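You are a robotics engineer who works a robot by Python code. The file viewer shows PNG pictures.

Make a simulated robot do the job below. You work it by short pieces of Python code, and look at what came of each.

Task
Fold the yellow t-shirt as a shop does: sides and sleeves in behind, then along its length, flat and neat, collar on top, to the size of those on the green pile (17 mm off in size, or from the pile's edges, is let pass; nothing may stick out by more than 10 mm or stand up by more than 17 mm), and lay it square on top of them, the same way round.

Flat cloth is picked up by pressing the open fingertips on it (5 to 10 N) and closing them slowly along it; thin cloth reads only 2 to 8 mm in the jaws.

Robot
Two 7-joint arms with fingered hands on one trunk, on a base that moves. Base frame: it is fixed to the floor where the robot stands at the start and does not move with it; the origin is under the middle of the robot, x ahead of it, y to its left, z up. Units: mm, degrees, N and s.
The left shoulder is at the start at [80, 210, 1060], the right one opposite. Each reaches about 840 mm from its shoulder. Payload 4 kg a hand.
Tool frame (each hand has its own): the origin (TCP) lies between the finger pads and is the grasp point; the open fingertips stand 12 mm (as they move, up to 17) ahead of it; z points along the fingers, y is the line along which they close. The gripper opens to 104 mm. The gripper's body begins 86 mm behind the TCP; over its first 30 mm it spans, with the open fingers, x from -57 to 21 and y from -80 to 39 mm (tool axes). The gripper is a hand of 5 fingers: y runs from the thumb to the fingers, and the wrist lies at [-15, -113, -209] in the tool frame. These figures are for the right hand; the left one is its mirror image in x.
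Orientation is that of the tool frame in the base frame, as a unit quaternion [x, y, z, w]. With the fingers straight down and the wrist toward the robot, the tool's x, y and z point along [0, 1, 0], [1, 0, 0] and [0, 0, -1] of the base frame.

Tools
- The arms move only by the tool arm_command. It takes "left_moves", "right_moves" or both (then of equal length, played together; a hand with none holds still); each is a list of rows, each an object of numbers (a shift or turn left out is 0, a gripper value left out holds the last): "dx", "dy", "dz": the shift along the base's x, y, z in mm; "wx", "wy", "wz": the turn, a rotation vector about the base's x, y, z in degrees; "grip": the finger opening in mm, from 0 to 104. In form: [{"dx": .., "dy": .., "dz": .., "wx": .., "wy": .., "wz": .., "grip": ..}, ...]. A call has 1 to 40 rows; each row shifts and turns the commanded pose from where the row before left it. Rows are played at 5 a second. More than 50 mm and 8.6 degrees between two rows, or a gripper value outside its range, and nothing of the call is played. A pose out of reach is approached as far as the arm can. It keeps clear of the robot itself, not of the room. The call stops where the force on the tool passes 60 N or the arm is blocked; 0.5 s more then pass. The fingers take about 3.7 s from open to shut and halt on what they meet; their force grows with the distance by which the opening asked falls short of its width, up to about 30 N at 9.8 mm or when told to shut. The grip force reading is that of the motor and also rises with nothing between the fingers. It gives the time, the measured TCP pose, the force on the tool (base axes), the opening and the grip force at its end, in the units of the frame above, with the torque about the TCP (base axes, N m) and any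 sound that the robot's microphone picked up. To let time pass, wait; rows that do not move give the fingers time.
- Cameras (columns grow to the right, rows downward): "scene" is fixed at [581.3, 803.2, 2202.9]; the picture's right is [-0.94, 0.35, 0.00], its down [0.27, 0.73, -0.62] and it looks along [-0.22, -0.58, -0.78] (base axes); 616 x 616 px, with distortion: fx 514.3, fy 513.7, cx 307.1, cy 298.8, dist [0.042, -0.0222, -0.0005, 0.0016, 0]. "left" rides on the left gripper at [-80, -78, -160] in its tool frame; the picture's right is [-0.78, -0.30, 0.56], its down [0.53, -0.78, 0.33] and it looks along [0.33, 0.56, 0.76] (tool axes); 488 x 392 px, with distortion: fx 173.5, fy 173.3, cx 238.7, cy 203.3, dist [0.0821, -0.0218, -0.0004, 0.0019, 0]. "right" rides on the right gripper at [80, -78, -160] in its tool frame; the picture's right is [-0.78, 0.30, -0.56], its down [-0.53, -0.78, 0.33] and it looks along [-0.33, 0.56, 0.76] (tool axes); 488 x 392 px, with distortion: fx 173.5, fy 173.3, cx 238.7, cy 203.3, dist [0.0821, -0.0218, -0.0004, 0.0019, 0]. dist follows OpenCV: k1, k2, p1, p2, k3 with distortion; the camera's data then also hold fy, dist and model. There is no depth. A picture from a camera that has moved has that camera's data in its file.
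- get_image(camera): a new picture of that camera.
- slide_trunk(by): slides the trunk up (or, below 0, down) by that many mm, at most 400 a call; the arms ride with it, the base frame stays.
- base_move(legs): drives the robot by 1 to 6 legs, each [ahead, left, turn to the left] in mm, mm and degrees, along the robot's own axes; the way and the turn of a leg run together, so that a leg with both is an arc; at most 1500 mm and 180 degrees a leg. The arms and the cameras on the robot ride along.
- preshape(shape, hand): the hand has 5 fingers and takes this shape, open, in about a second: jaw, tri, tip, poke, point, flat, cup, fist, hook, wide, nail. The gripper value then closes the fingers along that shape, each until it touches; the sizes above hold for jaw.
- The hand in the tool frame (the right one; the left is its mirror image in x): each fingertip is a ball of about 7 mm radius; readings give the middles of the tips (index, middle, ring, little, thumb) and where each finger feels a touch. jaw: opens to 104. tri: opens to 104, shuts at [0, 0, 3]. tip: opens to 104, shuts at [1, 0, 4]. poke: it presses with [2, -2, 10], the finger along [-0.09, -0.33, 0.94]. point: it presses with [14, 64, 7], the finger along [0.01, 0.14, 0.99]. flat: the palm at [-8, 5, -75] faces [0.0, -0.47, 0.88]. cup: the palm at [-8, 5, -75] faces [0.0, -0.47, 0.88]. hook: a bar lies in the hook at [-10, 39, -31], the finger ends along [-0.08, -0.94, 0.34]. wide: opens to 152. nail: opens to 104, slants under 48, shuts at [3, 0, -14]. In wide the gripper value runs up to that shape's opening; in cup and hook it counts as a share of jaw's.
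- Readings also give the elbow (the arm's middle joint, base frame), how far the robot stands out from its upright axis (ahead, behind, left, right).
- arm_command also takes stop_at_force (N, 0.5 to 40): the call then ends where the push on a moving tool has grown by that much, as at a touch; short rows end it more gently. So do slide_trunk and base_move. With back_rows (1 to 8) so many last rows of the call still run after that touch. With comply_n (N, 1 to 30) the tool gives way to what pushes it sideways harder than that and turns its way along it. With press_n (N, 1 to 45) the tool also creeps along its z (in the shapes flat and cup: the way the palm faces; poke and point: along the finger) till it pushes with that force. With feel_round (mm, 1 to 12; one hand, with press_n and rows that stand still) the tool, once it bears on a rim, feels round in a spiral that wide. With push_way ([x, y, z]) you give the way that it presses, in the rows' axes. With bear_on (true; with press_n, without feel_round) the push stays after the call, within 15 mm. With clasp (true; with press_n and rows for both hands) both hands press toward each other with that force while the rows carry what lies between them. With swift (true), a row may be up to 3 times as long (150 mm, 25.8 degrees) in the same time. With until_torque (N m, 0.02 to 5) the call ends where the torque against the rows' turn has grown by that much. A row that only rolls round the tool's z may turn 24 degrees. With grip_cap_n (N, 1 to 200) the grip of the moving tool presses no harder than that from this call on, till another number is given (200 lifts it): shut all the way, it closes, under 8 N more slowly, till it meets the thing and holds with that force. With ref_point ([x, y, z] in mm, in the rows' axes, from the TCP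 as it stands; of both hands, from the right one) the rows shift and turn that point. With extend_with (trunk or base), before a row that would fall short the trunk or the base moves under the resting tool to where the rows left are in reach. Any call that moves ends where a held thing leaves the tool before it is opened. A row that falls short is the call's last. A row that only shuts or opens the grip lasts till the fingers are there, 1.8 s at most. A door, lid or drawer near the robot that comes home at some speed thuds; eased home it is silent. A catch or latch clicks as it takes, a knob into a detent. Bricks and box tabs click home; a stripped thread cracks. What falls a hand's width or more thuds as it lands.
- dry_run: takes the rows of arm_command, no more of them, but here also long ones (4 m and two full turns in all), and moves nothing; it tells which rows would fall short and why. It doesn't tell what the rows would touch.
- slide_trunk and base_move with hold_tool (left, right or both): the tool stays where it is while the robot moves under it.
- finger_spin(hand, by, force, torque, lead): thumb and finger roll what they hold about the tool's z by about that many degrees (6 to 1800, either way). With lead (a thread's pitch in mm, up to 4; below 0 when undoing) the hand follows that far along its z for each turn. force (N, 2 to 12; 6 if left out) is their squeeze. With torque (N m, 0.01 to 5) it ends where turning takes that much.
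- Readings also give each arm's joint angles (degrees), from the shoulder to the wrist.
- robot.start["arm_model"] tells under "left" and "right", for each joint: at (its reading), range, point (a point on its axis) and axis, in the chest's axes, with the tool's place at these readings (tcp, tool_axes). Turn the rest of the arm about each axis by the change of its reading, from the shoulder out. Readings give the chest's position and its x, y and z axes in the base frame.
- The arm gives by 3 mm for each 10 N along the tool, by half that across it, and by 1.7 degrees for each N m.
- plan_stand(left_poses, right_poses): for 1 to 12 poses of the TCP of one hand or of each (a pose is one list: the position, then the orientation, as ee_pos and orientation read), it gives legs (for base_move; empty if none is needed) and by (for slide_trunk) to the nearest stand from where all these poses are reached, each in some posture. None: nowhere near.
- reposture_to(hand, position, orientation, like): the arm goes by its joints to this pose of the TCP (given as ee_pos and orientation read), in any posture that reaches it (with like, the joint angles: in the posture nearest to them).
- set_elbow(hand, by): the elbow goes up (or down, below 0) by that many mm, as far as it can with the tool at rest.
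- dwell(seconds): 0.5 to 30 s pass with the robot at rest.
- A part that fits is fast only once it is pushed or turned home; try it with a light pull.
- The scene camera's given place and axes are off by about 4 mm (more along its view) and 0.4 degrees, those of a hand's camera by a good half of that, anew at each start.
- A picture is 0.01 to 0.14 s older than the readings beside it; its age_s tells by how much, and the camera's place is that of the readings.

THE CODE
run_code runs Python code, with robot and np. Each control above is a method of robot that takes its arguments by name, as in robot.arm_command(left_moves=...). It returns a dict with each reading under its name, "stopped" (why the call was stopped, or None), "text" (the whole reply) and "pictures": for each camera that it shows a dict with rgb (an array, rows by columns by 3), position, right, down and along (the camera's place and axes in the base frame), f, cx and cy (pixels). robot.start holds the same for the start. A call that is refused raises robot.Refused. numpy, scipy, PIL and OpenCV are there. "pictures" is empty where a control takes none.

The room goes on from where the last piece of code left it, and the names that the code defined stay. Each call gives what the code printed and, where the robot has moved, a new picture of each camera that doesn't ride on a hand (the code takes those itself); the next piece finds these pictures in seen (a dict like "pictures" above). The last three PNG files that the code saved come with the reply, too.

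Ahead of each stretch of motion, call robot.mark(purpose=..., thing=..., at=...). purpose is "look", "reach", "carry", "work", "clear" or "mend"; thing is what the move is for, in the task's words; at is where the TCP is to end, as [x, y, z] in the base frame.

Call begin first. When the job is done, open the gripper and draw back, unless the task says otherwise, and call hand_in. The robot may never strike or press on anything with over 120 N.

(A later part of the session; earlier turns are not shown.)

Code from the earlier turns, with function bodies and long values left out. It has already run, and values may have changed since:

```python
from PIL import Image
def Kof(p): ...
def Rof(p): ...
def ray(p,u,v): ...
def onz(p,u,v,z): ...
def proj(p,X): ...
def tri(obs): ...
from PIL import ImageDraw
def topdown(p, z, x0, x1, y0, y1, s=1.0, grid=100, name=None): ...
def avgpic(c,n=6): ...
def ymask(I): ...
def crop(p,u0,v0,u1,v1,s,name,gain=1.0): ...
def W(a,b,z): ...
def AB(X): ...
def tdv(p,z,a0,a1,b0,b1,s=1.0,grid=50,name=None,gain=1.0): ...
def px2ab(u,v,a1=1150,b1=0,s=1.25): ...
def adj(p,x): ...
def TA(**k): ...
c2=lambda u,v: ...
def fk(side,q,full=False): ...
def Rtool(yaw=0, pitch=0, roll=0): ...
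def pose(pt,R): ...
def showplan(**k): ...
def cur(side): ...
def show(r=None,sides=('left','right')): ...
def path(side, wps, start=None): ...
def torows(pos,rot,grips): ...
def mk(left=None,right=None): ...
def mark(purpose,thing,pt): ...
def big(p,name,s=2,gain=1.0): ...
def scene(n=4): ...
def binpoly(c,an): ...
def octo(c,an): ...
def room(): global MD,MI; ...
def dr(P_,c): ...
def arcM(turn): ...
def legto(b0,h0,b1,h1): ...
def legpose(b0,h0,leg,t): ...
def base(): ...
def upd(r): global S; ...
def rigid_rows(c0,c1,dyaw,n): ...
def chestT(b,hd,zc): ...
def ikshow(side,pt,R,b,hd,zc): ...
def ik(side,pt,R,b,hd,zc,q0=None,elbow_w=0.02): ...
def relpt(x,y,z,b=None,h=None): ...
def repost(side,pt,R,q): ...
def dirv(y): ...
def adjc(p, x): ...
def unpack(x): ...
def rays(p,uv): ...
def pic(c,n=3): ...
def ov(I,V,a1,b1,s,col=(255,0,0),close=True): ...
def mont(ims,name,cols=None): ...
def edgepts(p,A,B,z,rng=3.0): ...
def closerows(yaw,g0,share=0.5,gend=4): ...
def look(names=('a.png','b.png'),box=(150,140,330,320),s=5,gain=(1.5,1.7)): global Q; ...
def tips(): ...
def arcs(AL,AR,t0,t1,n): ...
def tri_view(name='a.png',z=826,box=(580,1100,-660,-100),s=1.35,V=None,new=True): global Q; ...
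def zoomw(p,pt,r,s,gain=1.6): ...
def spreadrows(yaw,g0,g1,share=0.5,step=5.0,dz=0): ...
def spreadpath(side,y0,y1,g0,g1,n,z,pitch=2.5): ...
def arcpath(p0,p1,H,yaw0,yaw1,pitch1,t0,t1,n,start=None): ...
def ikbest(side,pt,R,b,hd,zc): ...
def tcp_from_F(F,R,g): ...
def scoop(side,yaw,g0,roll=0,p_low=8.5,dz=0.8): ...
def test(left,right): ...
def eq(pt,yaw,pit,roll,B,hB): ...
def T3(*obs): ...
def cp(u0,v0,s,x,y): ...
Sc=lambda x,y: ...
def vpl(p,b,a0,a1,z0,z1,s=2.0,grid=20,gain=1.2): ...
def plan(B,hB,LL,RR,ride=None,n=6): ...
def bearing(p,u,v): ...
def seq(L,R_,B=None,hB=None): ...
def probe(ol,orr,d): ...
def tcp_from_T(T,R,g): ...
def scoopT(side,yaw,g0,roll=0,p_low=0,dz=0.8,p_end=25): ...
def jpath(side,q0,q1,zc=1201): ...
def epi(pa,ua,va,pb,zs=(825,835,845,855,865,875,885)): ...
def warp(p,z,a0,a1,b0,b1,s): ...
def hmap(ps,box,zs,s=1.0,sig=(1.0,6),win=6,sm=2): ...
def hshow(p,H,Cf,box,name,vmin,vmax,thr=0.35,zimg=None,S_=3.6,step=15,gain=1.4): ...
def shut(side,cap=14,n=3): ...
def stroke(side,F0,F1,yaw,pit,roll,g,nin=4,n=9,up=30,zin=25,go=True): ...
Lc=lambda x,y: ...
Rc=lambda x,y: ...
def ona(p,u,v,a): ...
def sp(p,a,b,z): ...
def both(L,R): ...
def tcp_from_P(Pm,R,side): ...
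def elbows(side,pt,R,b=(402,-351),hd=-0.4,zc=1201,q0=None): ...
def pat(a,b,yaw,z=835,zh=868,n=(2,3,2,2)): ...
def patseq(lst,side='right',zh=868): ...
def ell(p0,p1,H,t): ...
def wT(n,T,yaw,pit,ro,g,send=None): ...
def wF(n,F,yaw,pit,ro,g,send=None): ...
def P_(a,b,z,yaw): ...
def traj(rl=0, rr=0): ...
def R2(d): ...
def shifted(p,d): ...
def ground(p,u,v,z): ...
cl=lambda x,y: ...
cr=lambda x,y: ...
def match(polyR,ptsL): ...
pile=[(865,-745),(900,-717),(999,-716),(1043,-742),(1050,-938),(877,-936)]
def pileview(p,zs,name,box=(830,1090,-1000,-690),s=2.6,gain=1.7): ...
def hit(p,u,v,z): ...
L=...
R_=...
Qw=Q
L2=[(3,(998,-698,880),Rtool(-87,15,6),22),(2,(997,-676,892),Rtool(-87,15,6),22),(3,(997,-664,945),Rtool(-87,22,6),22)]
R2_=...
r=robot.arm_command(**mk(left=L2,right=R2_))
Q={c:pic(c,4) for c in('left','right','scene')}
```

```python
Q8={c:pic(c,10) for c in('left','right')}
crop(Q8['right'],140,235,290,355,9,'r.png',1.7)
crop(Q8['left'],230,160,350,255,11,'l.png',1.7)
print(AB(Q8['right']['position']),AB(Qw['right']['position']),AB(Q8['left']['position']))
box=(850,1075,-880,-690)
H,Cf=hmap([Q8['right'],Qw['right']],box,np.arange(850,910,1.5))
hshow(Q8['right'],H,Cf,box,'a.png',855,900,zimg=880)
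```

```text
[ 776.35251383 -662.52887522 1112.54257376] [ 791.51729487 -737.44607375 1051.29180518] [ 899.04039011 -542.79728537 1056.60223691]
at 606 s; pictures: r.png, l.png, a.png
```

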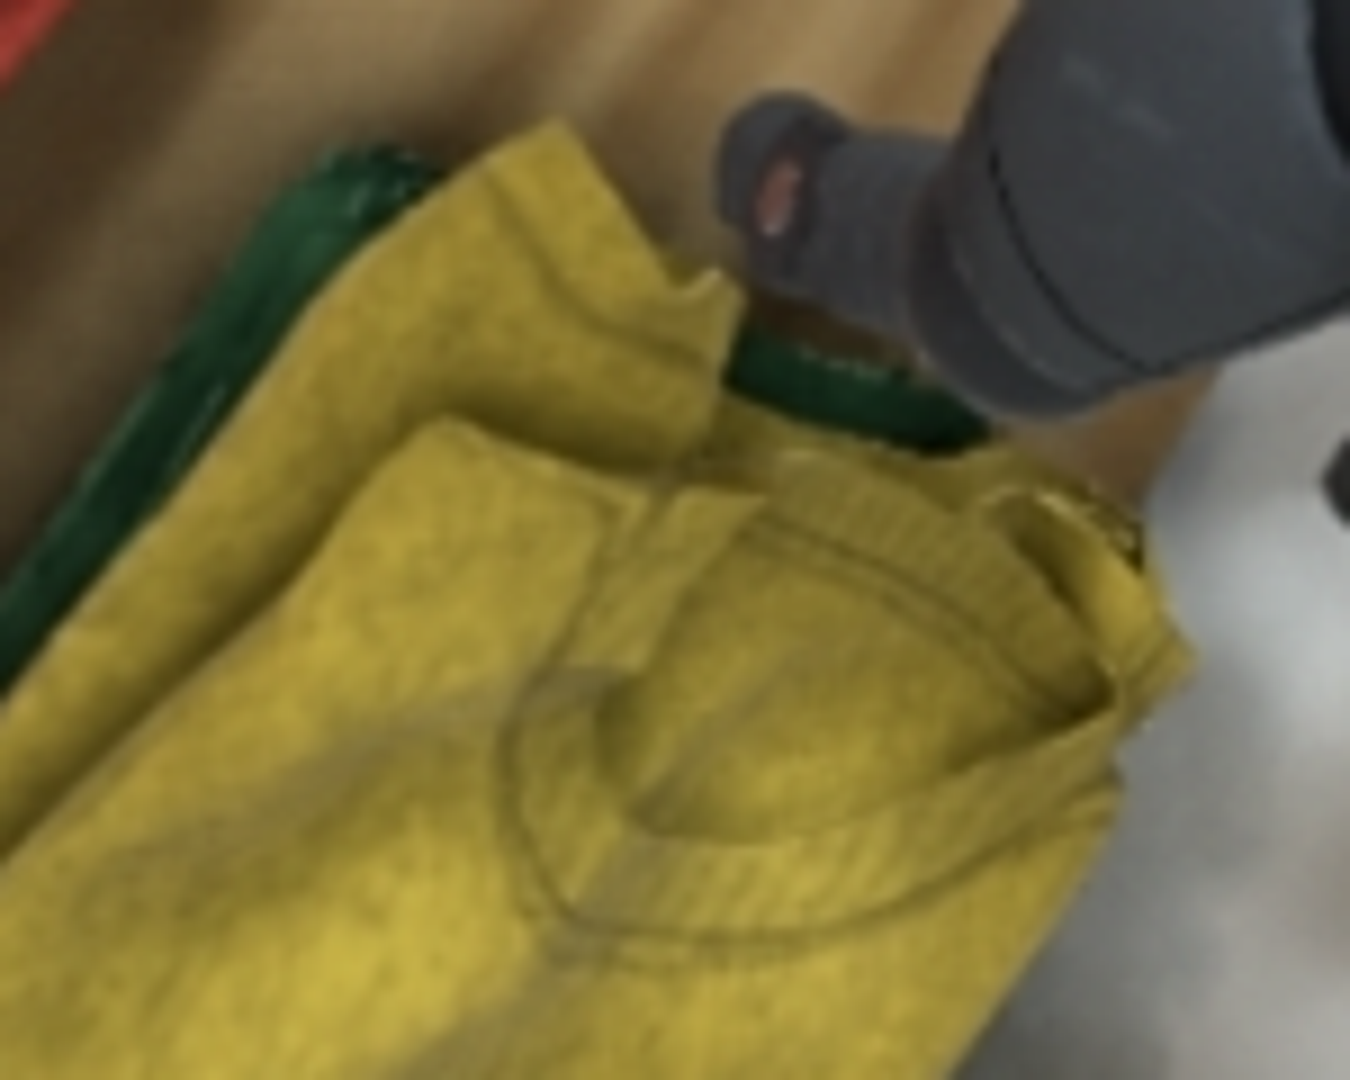

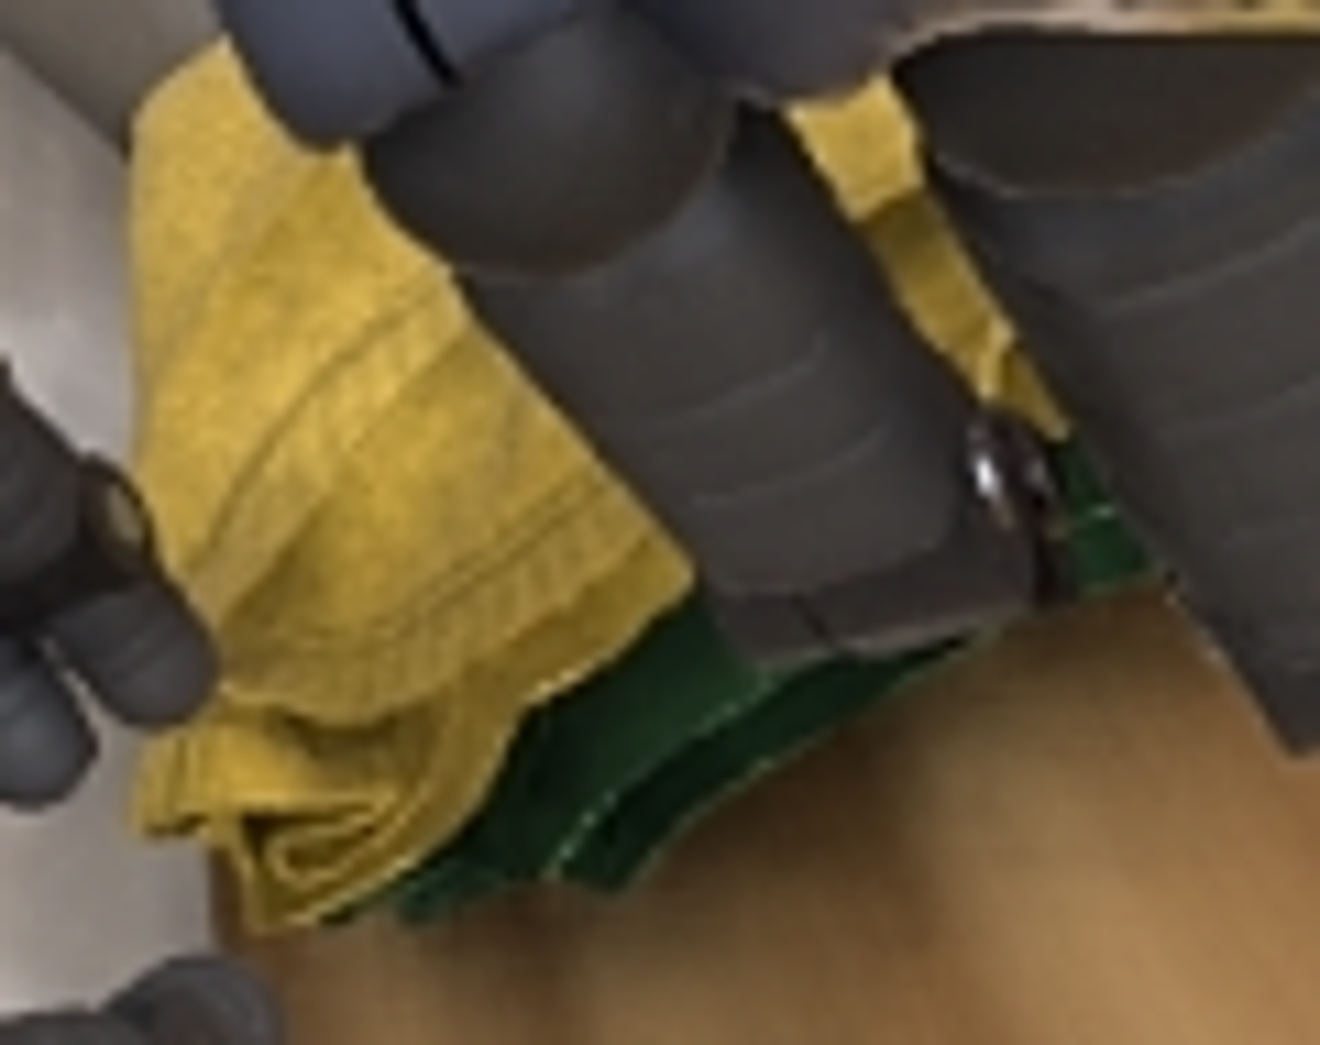

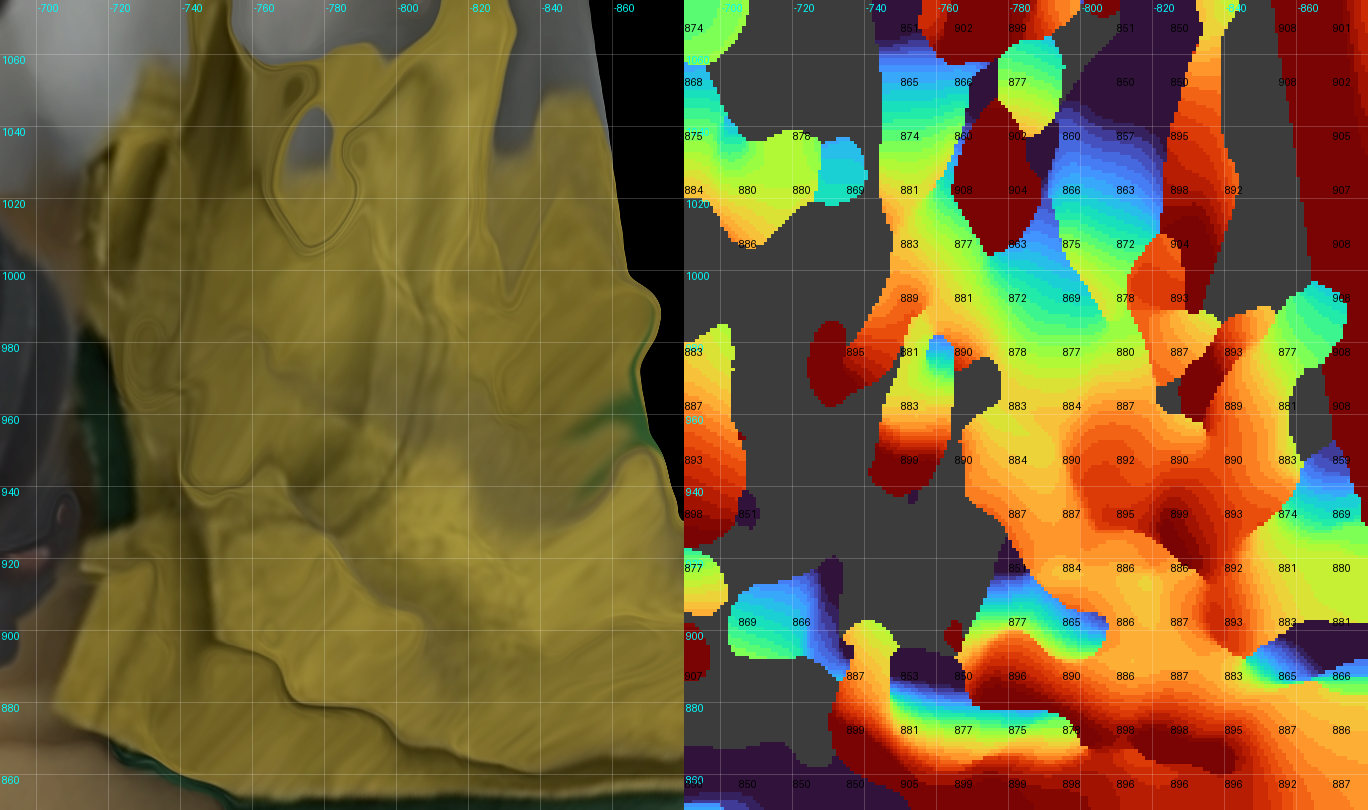

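```python
def campose(side,pt,R):
    p0,R0=cur(side); c=Q8[side]; o=R0.T@(np.array(c['position'])-W(*p0))
    q=dict(c); q['position']=W(*pt)+R@o
    for k in('right','down','along'): q[k]=R@(R0.T@np.array(c[k]))
    return q
def simview(side,pt,R,others=()):
    q=campose(side,pt,R); I=Image.fromarray(np.clip(Q8[side]['rgb']*1.3,0,255).astype(np.uint8)); d=ImageDraw.Draw(I)
    P=[]
    for (a0,b0),(a1,b1) in zip(pile,pile[1:]+pile[:1]):
        for t in np.linspace(0,1,6): P.append(W(a0+(a1-a0)*t,b0+(b1-b0)*t,880))
    d.line([tuple(x) for x in proj(q,np.array(P))],fill=(255,0,0),width=2)
    for (s2,p2,R2x) in others:
        sg=1 if s2=='right' else -1
        for t in [(0,-20,3),(6,20,4),(-43,20,-12),(24,40,-60),(-58,40,-60),(24,-68,-80),(-58,40,-129),(24,40,-129),(0,-68,-129),(80,-78,-160)]:
            X=W(*p2)+R2x@np.array([t[0]*sg,t[1],t[2]]); 
            if (X-q['position'])@q['along']>10:
                u,v=proj(q,X[None])[0]; d.ellipse([u-5,v-5,u+5,v+5],outline=(0,255,255),width=2)
    d.text((5,5),str(AB(q['position']).round()),fill=(0,0,255))
    return I
cands=[(((985,-720,945),Rtool(-87,25,6)),((800,-770,950),Rtool(70,-25,-6))),
       (((1000,-740,935),Rtool(-80,20,6)),((815,-790,940),Rtool(60,-15,-6))),
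       (((1005,-730,935),Rtool(-87,30,6)),((835,-830,940),Rtool(85,-30,-12)))]
ims=[]
for l,r_ in cands:
    ims+=[simview('left',*l,[('right',*r_)]),simview('right',*r_,[('left',*l)])]
mont(ims,'a.png',2)
```

```text
at 606 s; pictures: a.png
```

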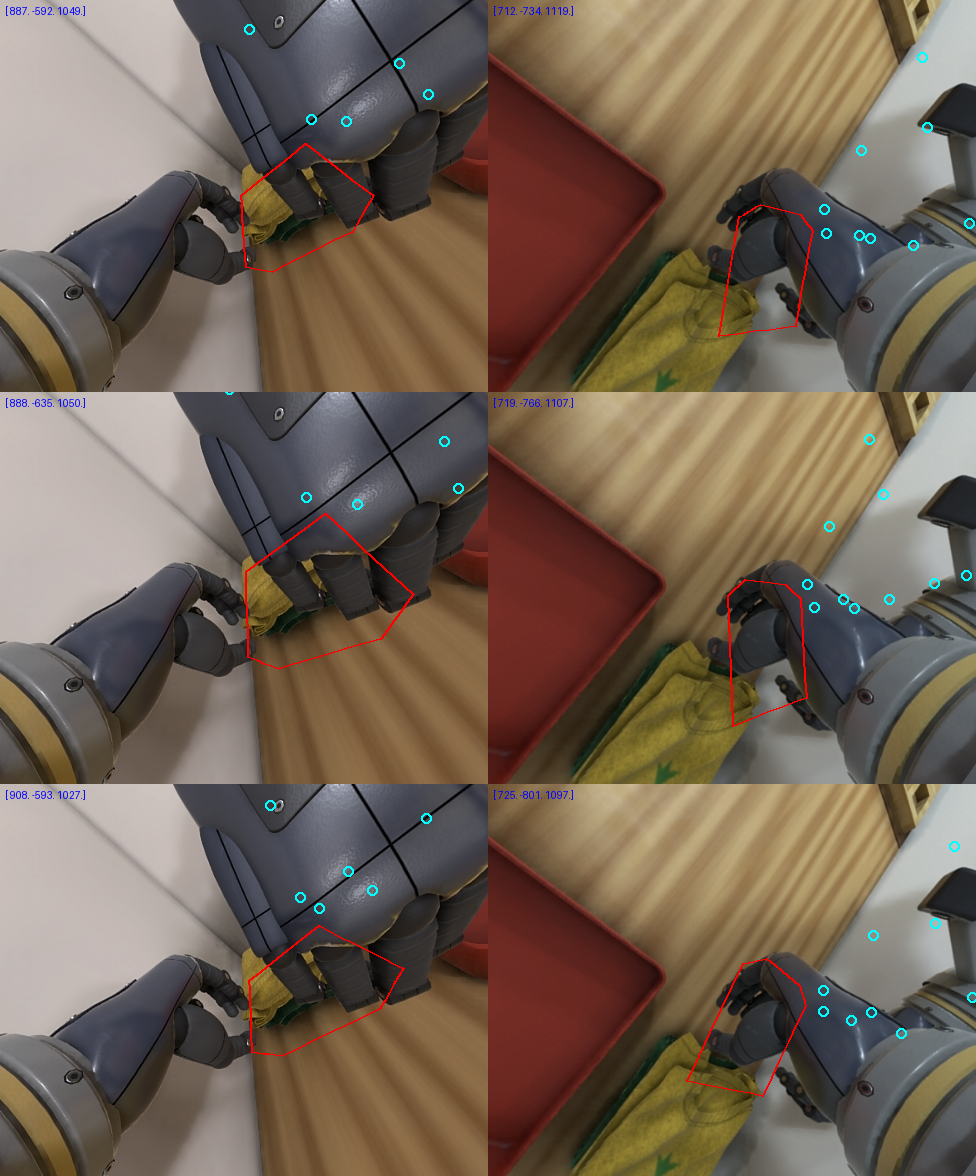

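```python
L=[(2,(997,-670,948),Rtool(-86,22,6)),(4,(1000,-738,938),Rtool(-80,20,6))]
R_=[(2,(825,-720,955),Rtool(90,-26,-6)),(4,(795,-795,955),Rtool(86,-24,-6))]
test(L,R_)
mark('look','yellow t-shirt',(1000,-738,938))
r=robot.arm_command(**mk(left=L,right=R_)); show(r)
Q9={c:pic(c,8) for c in('left','right','scene')}
crop(Q9['left'],220,100,440,300,6,'l.png',1.45)
crop(Q9['right'],0,0,488,392,2,'r.png',1.5)
pileview(Q9['left'],(866,882),'a.png',box=(830,1090,-980,-670),gain=1.45)
```

```text
left_moves 6 max step 25.1 1.6
right_moves 6 max step 39.2 1.7
every row is in reach

left_moves 6 max step 25.1 1.6
right_moves 6 max step 39.2 1.7
stopped: None t 607.6
left tcp [ 999.4 -738.7  938.2] z_ax [ 0.15 -0.32 -0.94] y_ax [ 0.13 -0.93  0.34] F [ 0.1 -1.  -0.1] open 22.7 gf 0.0 elbow [ 909. -272. 1151.] q [55.0, 79.7, -100.9, 90.5, 79.8, -22.3, -7.6]
right tcp [ 794.8 -796.1  954.9] z_ax [ 0.06 -0.41 -0.91] y_ax [ 0.1   0.91 -0.41] F [-0.4 -0.5 -0.6] open 23.0 gf 0.0 elbow [ 530. -945. 1292.] q [14.5, 106.4, -110.9, 82.9, -60.6, 61.6, 113.1]
base [ 436. -491.] -38.1 chest z 1200.3
at 608 s; pictures: scene, l.png, r.png, a.png
```

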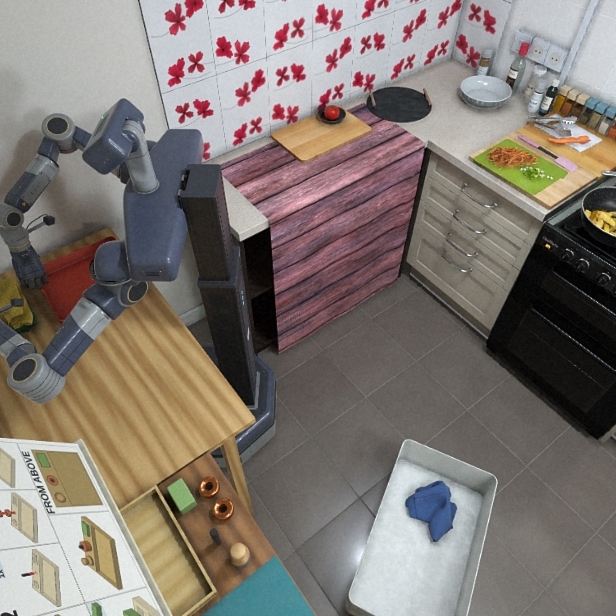

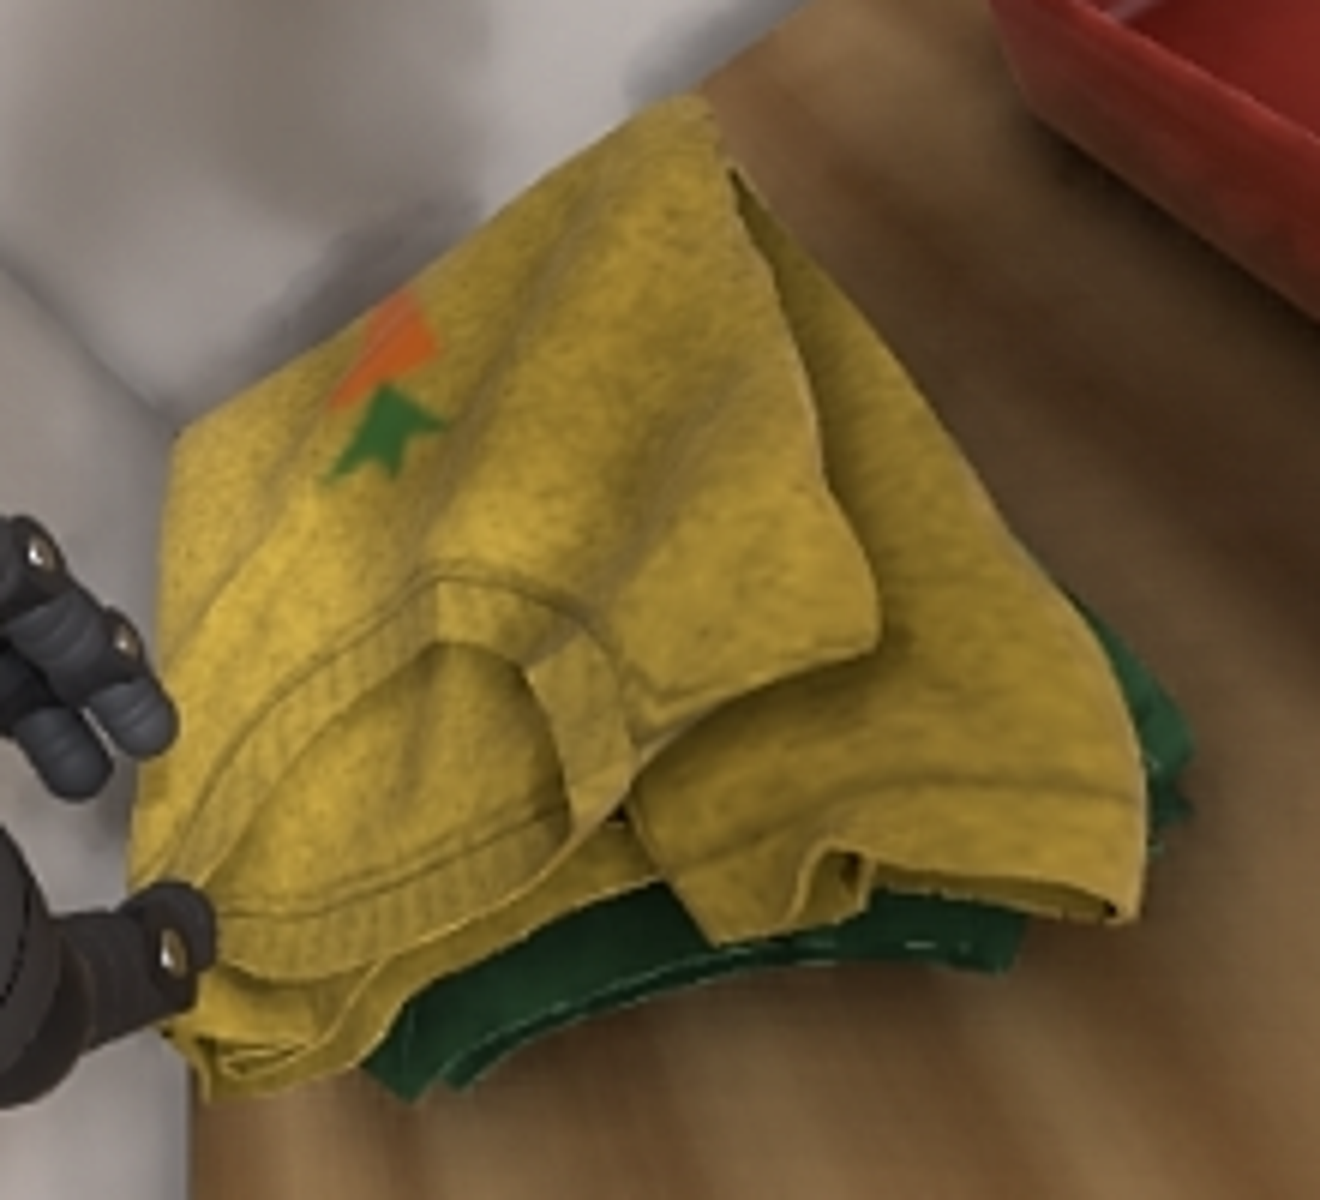

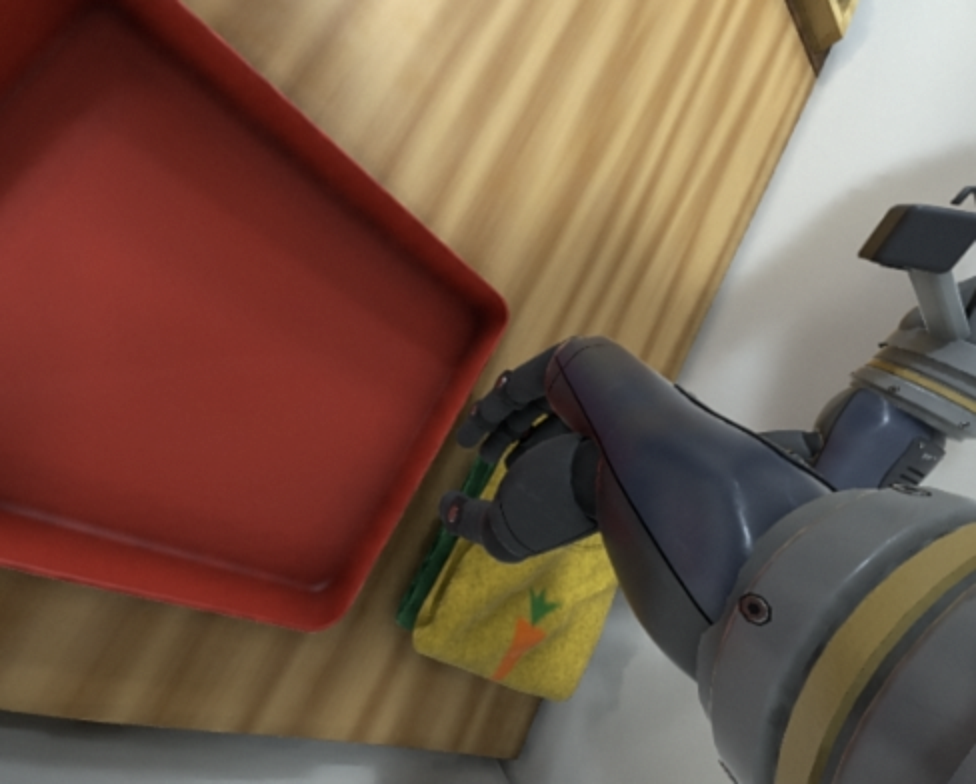

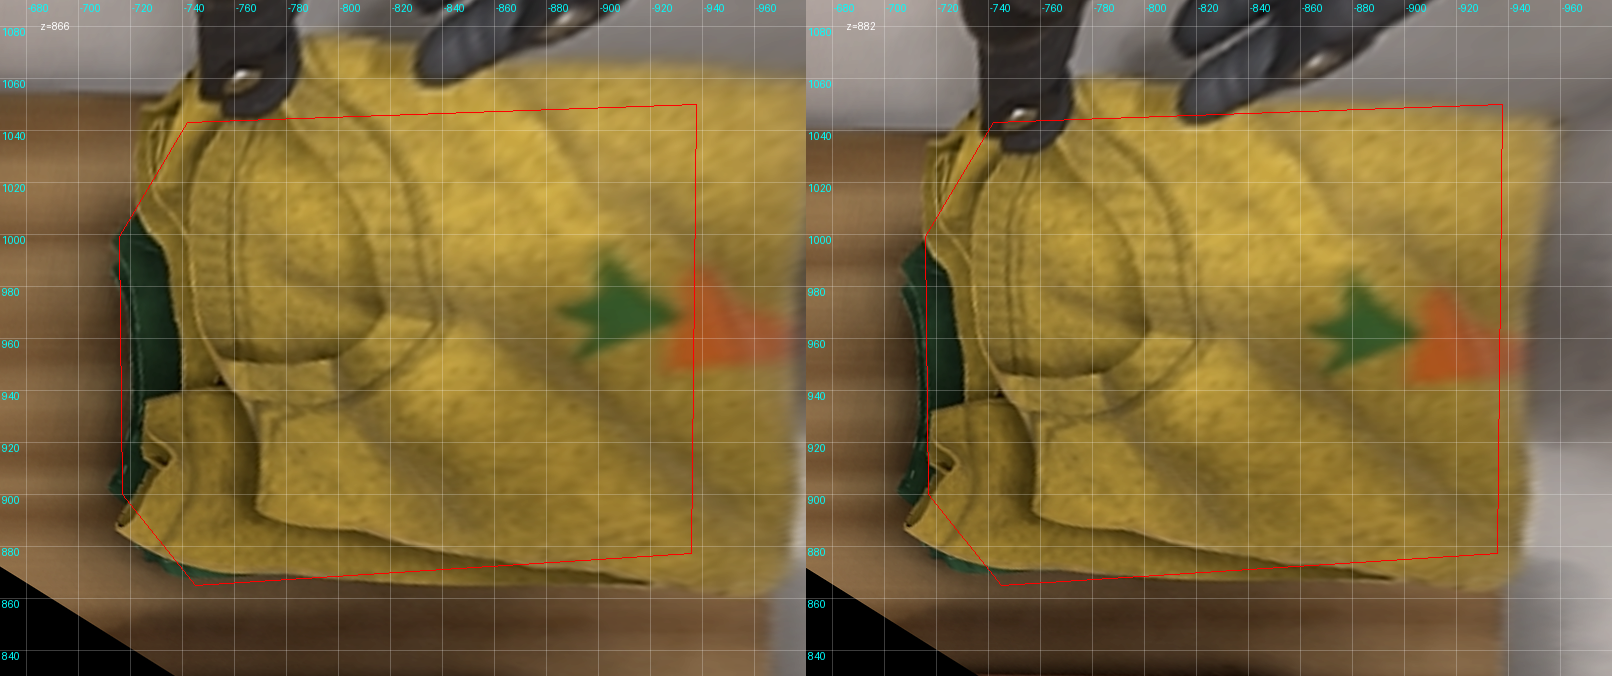

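```python
l=lambda x,y:(Q9['left'],*cp(220,100,6,x,y)); r8=lambda x,y:(Q8['right'],*cp(140,235,9,x,y)); l8=lambda x,y:(Q8['left'],*cp(230,160,11,x,y))
for nm,o in dict(hemcorner=(l(1135,920),r8(558,120)),shoulder=(l(875,650),r8(445,418)),tipnear=(l(578,835),r8(770,495)),kink1=(l(528,668),r8(640,672)),kink2=(l(437,640),r8(625,825)),flapin=(l(720,942),r8(745,295)),pleat=(l(868,858),r8(715,270)),farhem=(l(207,1100),l8(255,932)),farflap=(l(163,1030),r8(1192,660),l8(140,832))).items():
    print(nm,T3(*o))
box=(850,1075,-960,-690)
H,Cf=hmap([Q8['right'],Q9['left']],box,np.arange(850,912,1.5))
hshow(Q9['left'],H,Cf,box,'a.png',855,905,zimg=884,S_=3.2)
crop(Q9['right'],180,250,330,370,8,'r.png',1.6)
H2,Cf2=hmap([Q9['right'],Q9['left']],box,np.arange(850,912,1.5))
hshow(Q9['right'],H2,Cf2,box,'b.png',855,905,zimg=884,S_=3.2)
print(AB(Q9['right']['position']),AB(Q9['left']['position']))
```

```text
hemcorner (array([ 885., -709.,  870.]), [3.3, 3.3])
shoulder (array([ 892., -751.,  885.]), [3.2, 3.2])
tipnear (array([ 942., -736.,  893.]), [0.9, 0.9])
kink1 (array([ 938., -767.,  897.]), [3.1, 3.1])
kink2 (array([ 957., -791.,  890.]), [3.1, 3.1])
flapin (array([ 930., -718.,  876.]), [3.8, 3.8])
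pleat (array([ 904., -709.,  905.]), [2.8, 2.8])
farhem (array([1045., -723.,  870.]), [0.0, 0.0])
farflap (array([1042., -729.,  892.]), [3.6, 1.1, 3.6])
[ 701.21899587 -789.29268177 1124.02226687] [ 887.5501872  -634.82981309 1054.13695846]
at 608 s; pictures: a.png, r.png, b.png
```

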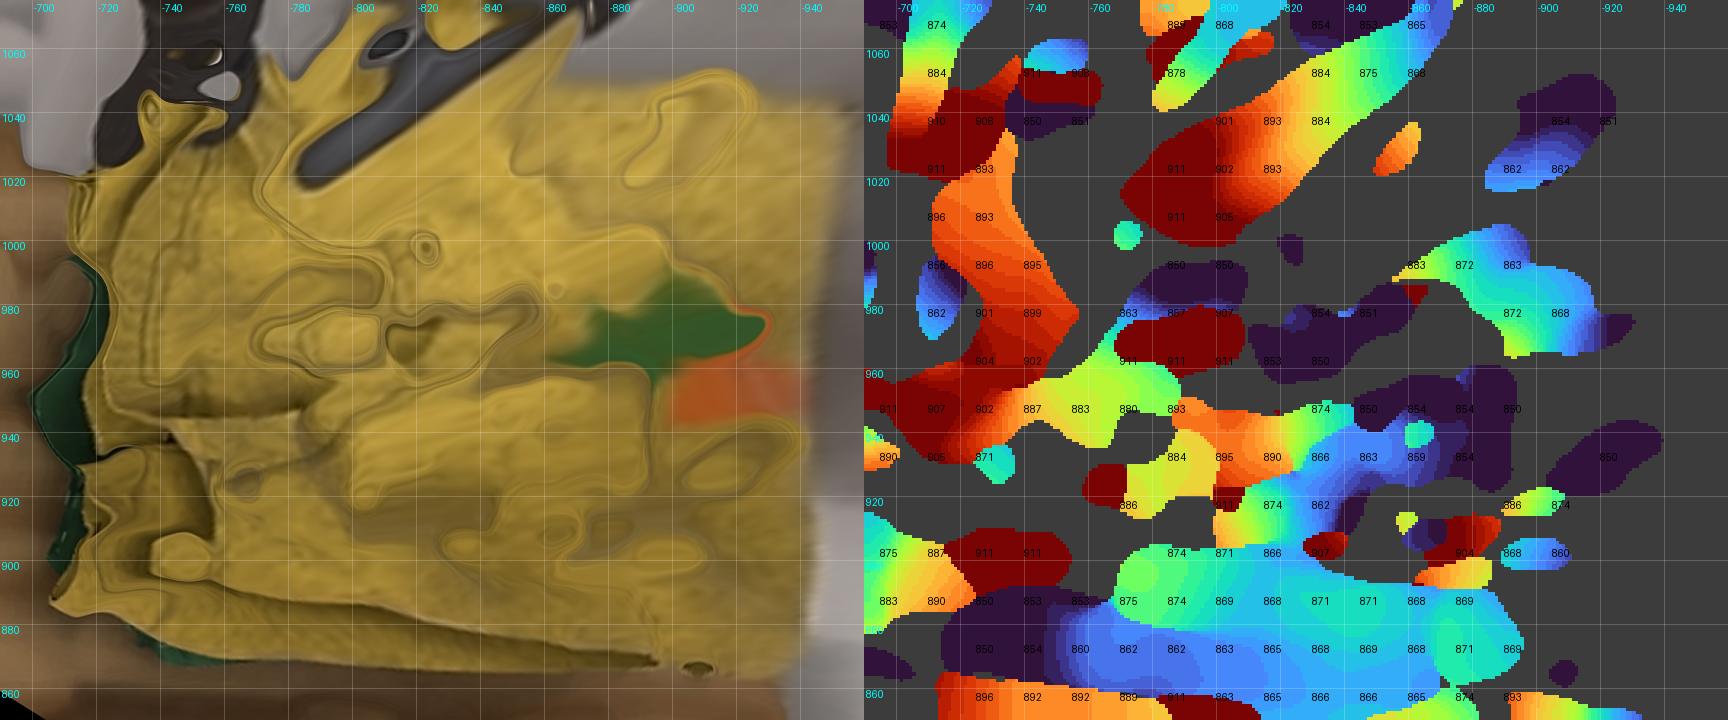

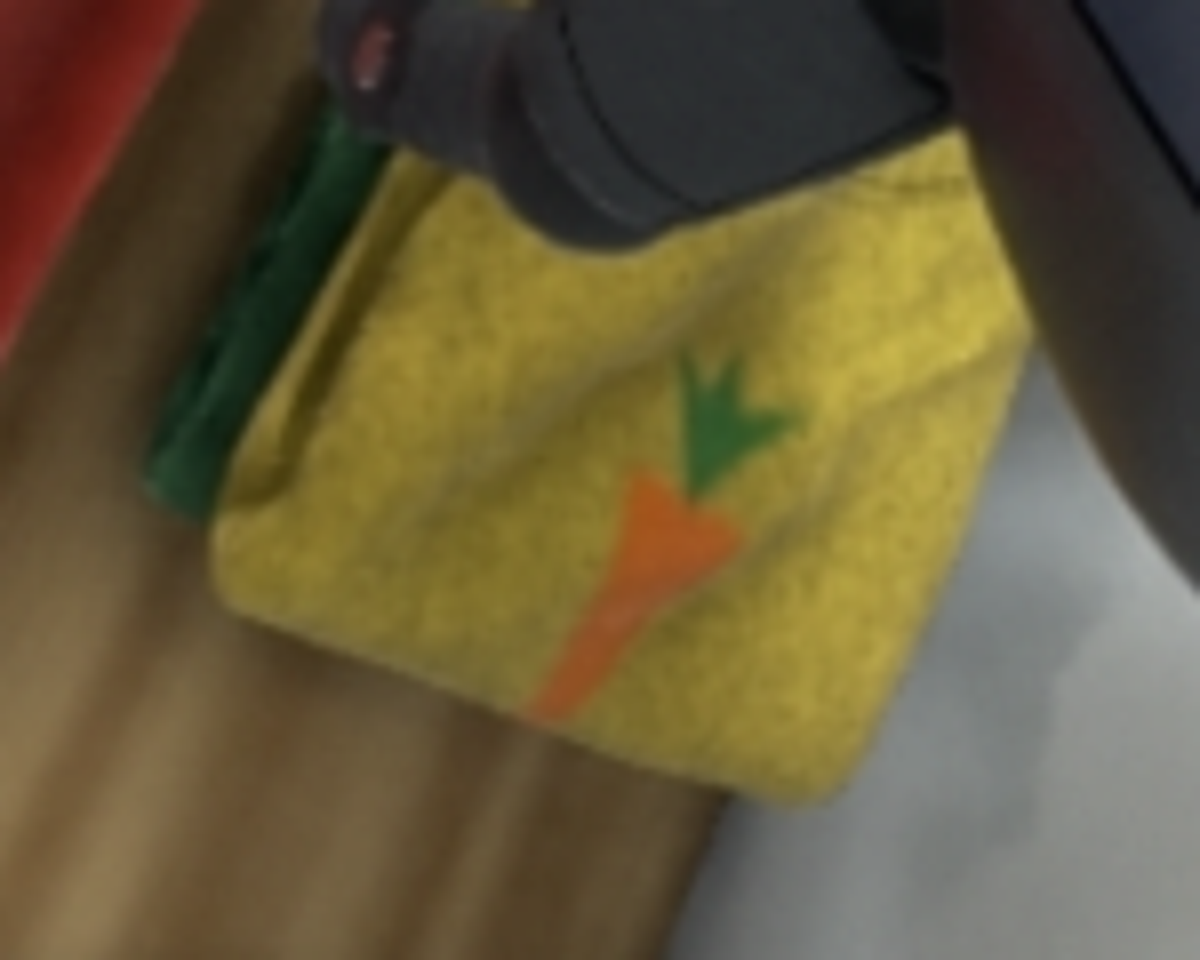

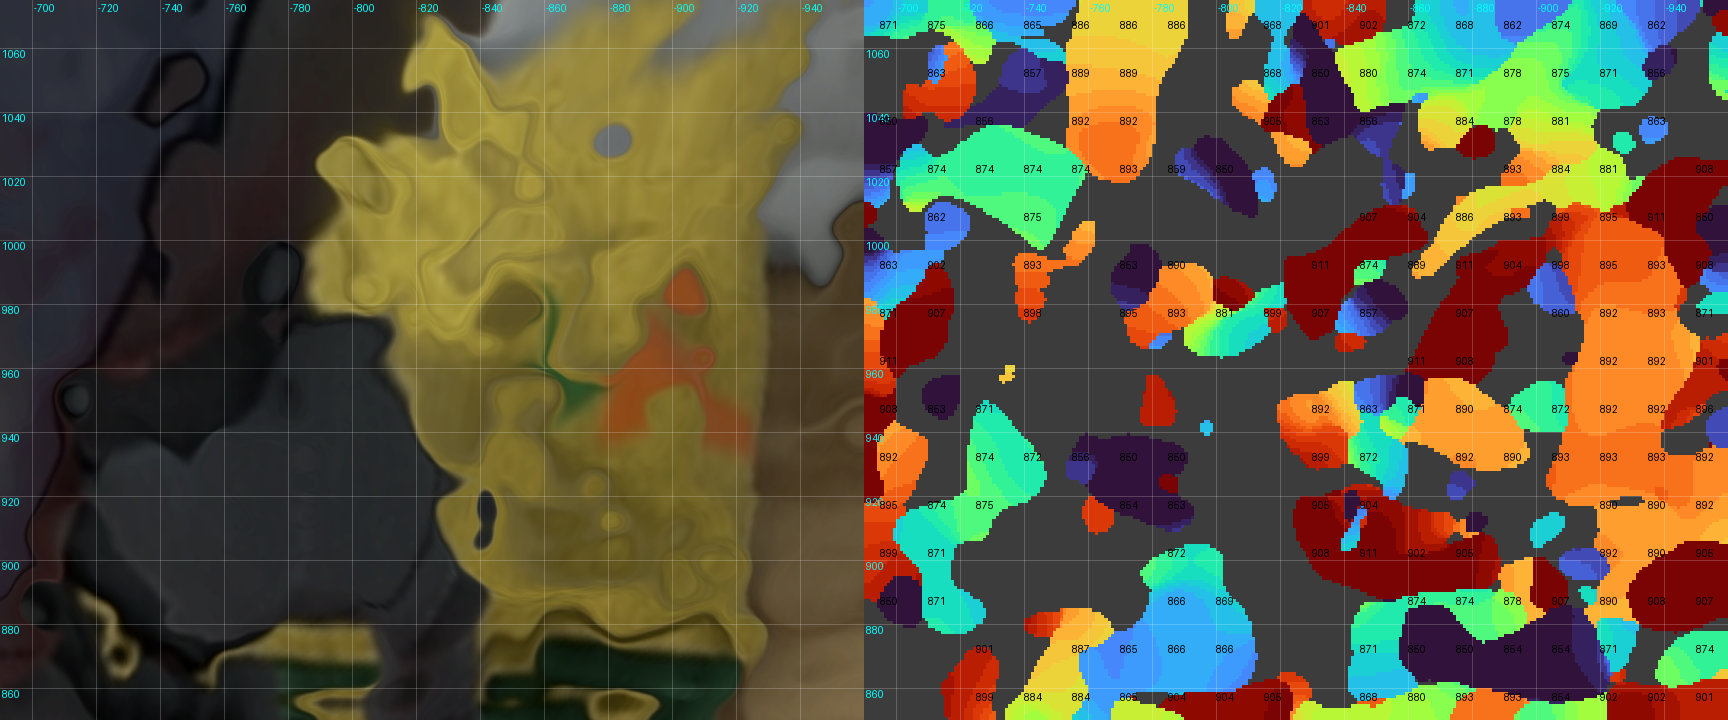

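```python
L=[(2,(1001,-705,932),Rtool(-84,27,6),30),(3,(1003,-690,900),Rtool(-87,36,6),30)]
mark('mend','yellow t-shirt',(1003,-690,900))
r=robot.arm_command(**mk(left=L)); show(r); tips()
QA={c:pic(c,8) for c in('left','right','scene')}
crop(QA['left'],195,130,395,290,7,'l.png',1.5)
print(AB(QA['left']['position']))
```

```text
left_moves 5 max step 20.3 4.3
stopped: None t 609.0
left tcp [1002.6 -689.5  899.6] z_ax [ 0.12 -0.59 -0.8 ] y_ax [-0.02 -0.81  0.59] F [ 0.3 -0.6 -0.1] open 29.5 gf 0.1 elbow [ 809. -235. 1003.] q [71.6, 49.1, -87.4, 83.0, 115.3, -37.5, -78.8]
right tcp [ 795.5 -795.9  954.6] z_ax [ 0.06 -0.41 -0.91] y_ax [ 0.1   0.91 -0.41] F [-0.4 -1.1 -0.5] open 23.0 gf 0.0 elbow [ 531. -944. 1291.] q [14.4, 106.3, -110.9, 82.7, -60.6, 61.6, 113.0]
base [ 436. -491.] -38.1 chest z 1200.5
left [[-7.3, 21.9, 3.9], [8.7, 22.5, 3.9], [25.4, -7.0, -55.9], [37.2, -8.2, -62.1], [-0.1, -22.6, 2.5]] None
right [[5.8, 19.1, 4.6], [-11.4, 19.2, 4.4], [-27.1, 19.9, -0.2], [-42.8, 21.1, -12.2], [0.1, -20.8, 3.6]] None
[ 906.93500125 -541.71081102  974.72986409]
at 609 s; pictures: scene, l.png
```

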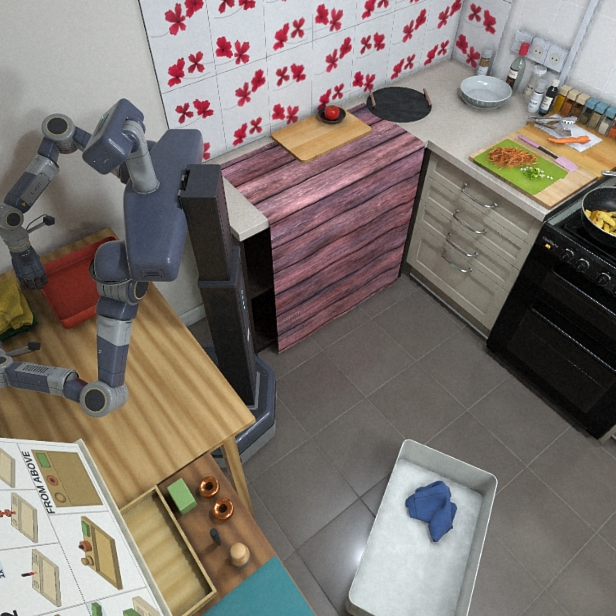

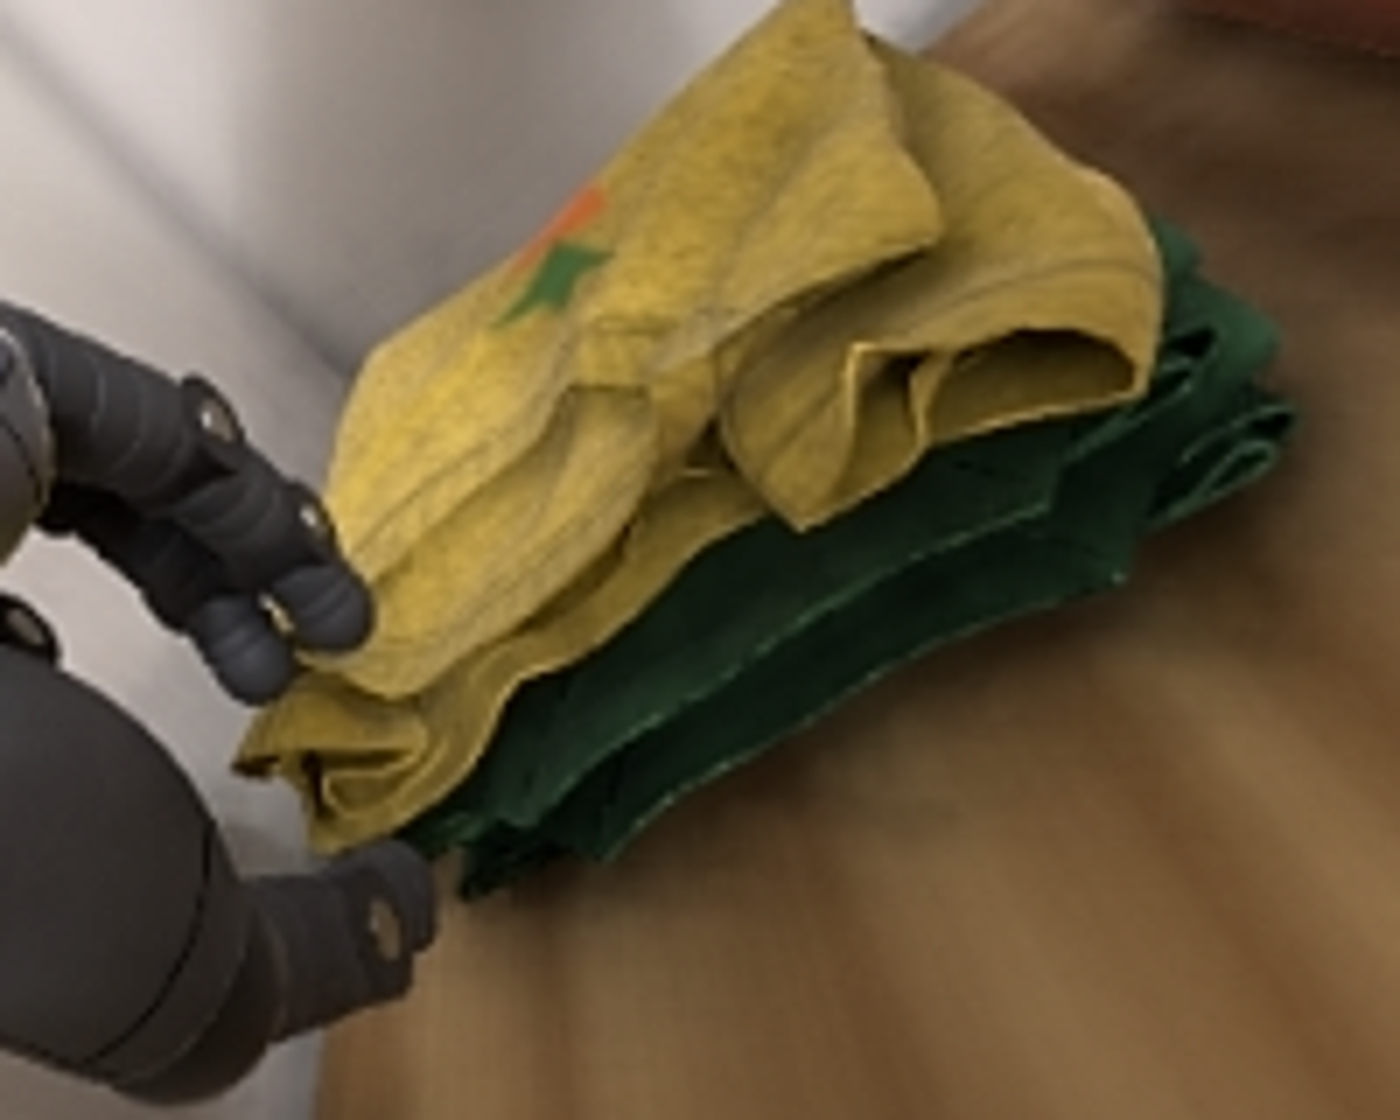

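```python
lA=lambda x,y:(QA['left'],*cp(195,130,7,x,y))
F=dict(shoulder=(l(875,650),lA(940,240)),hemcorner=(l(1135,920),lA(1145,398)),pleat1=(l(822,845),lA(858,345)),pleat2=(l(868,858),lA(925,352)),flapin=(l(720,942),lA(805,530)),
 tipnear=(l(578,835),lA(655,465)),kink1=(l(528,668),lA(645,390)),kink2=(l(437,640),lA(570,388)),bandlow=(l(300,980),lA(395,697),l8(345,720)),farhem=(l(207,1100),lA(315,852),l8(255,932)),
 farflap=(l(163,1030),lA(235,770),l8(140,832)),farflapin=(l(320,1045),lA(425,755),l8(395,800)),leafN=(l(448,425),lA(612,255)),leafF=(l(328,485),lA(490,327)),
 gtipN=(l(1005,970),lA(1122,580)),gtipF=(l(412,1102),lA(530,825)),gtipF2=(l(460,1088),lA(608,860)),hemmid=(l(410,1000),lA(515,685),l8(520,720)))
for nm,o in F.items(): print(nm,T3(*o))
box=(850,1075,-860,-690)
H,Cf=hmap([QA['left'],Q9['left']],box,np.arange(850,912,1.0),win=4)
hshow(Q9['left'],H,Cf,box,'a.png',855,905,zimg=884,S_=4.2,step=10)
```

```text
shoulder (array([ 893., -757.,  882.]), [0.4, 0.4])
hemcorner (array([ 887., -716.,  863.]), [1.2, 1.2])
pleat1 (array([ 911., -724.,  890.]), [0.1, 0.1])
pleat2 (array([ 906., -723.,  884.]), [1.4, 1.4])
flapin (array([ 934., -725.,  869.]), [0.1, 0.1])
tipnear (array([ 946., -742.,  885.]), [1.5, 1.5])
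kink1 (array([ 947., -784.,  881.]), [1.1, 1.1])
kink2 (array([ 961., -797.,  887.]), [0.5, 0.5])
bandlow (array([1013., -737.,  881.]), [2.8, 1.3, 2.0])
farhem (array([1045., -723.,  870.]), [0.1, 0.1, 0.0])
farflap (array([1046., -731.,  890.]), [4.6, 2.5, 2.3])
farflapin (array([1013., -726.,  873.]), [1.1, 0.4, 1.3])
leafN (array([ 944., -864.,  886.]), [0.2, 0.2])
leafF (array([ 979., -862.,  893.]), [1.1, 1.1])
gtipN (array([ 905., -726.,  831.]), [0.2, 0.2])
gtipF (array([1005., -719.,  852.]), [0.1, 0.1])
gtipF2 (array([1005., -729.,  830.]), [0.5, 0.5])
hemmid (array([ 991., -729.,  872.]), [1.0, 0.3, 0.9])
at 609 s; pictures: a.png
```

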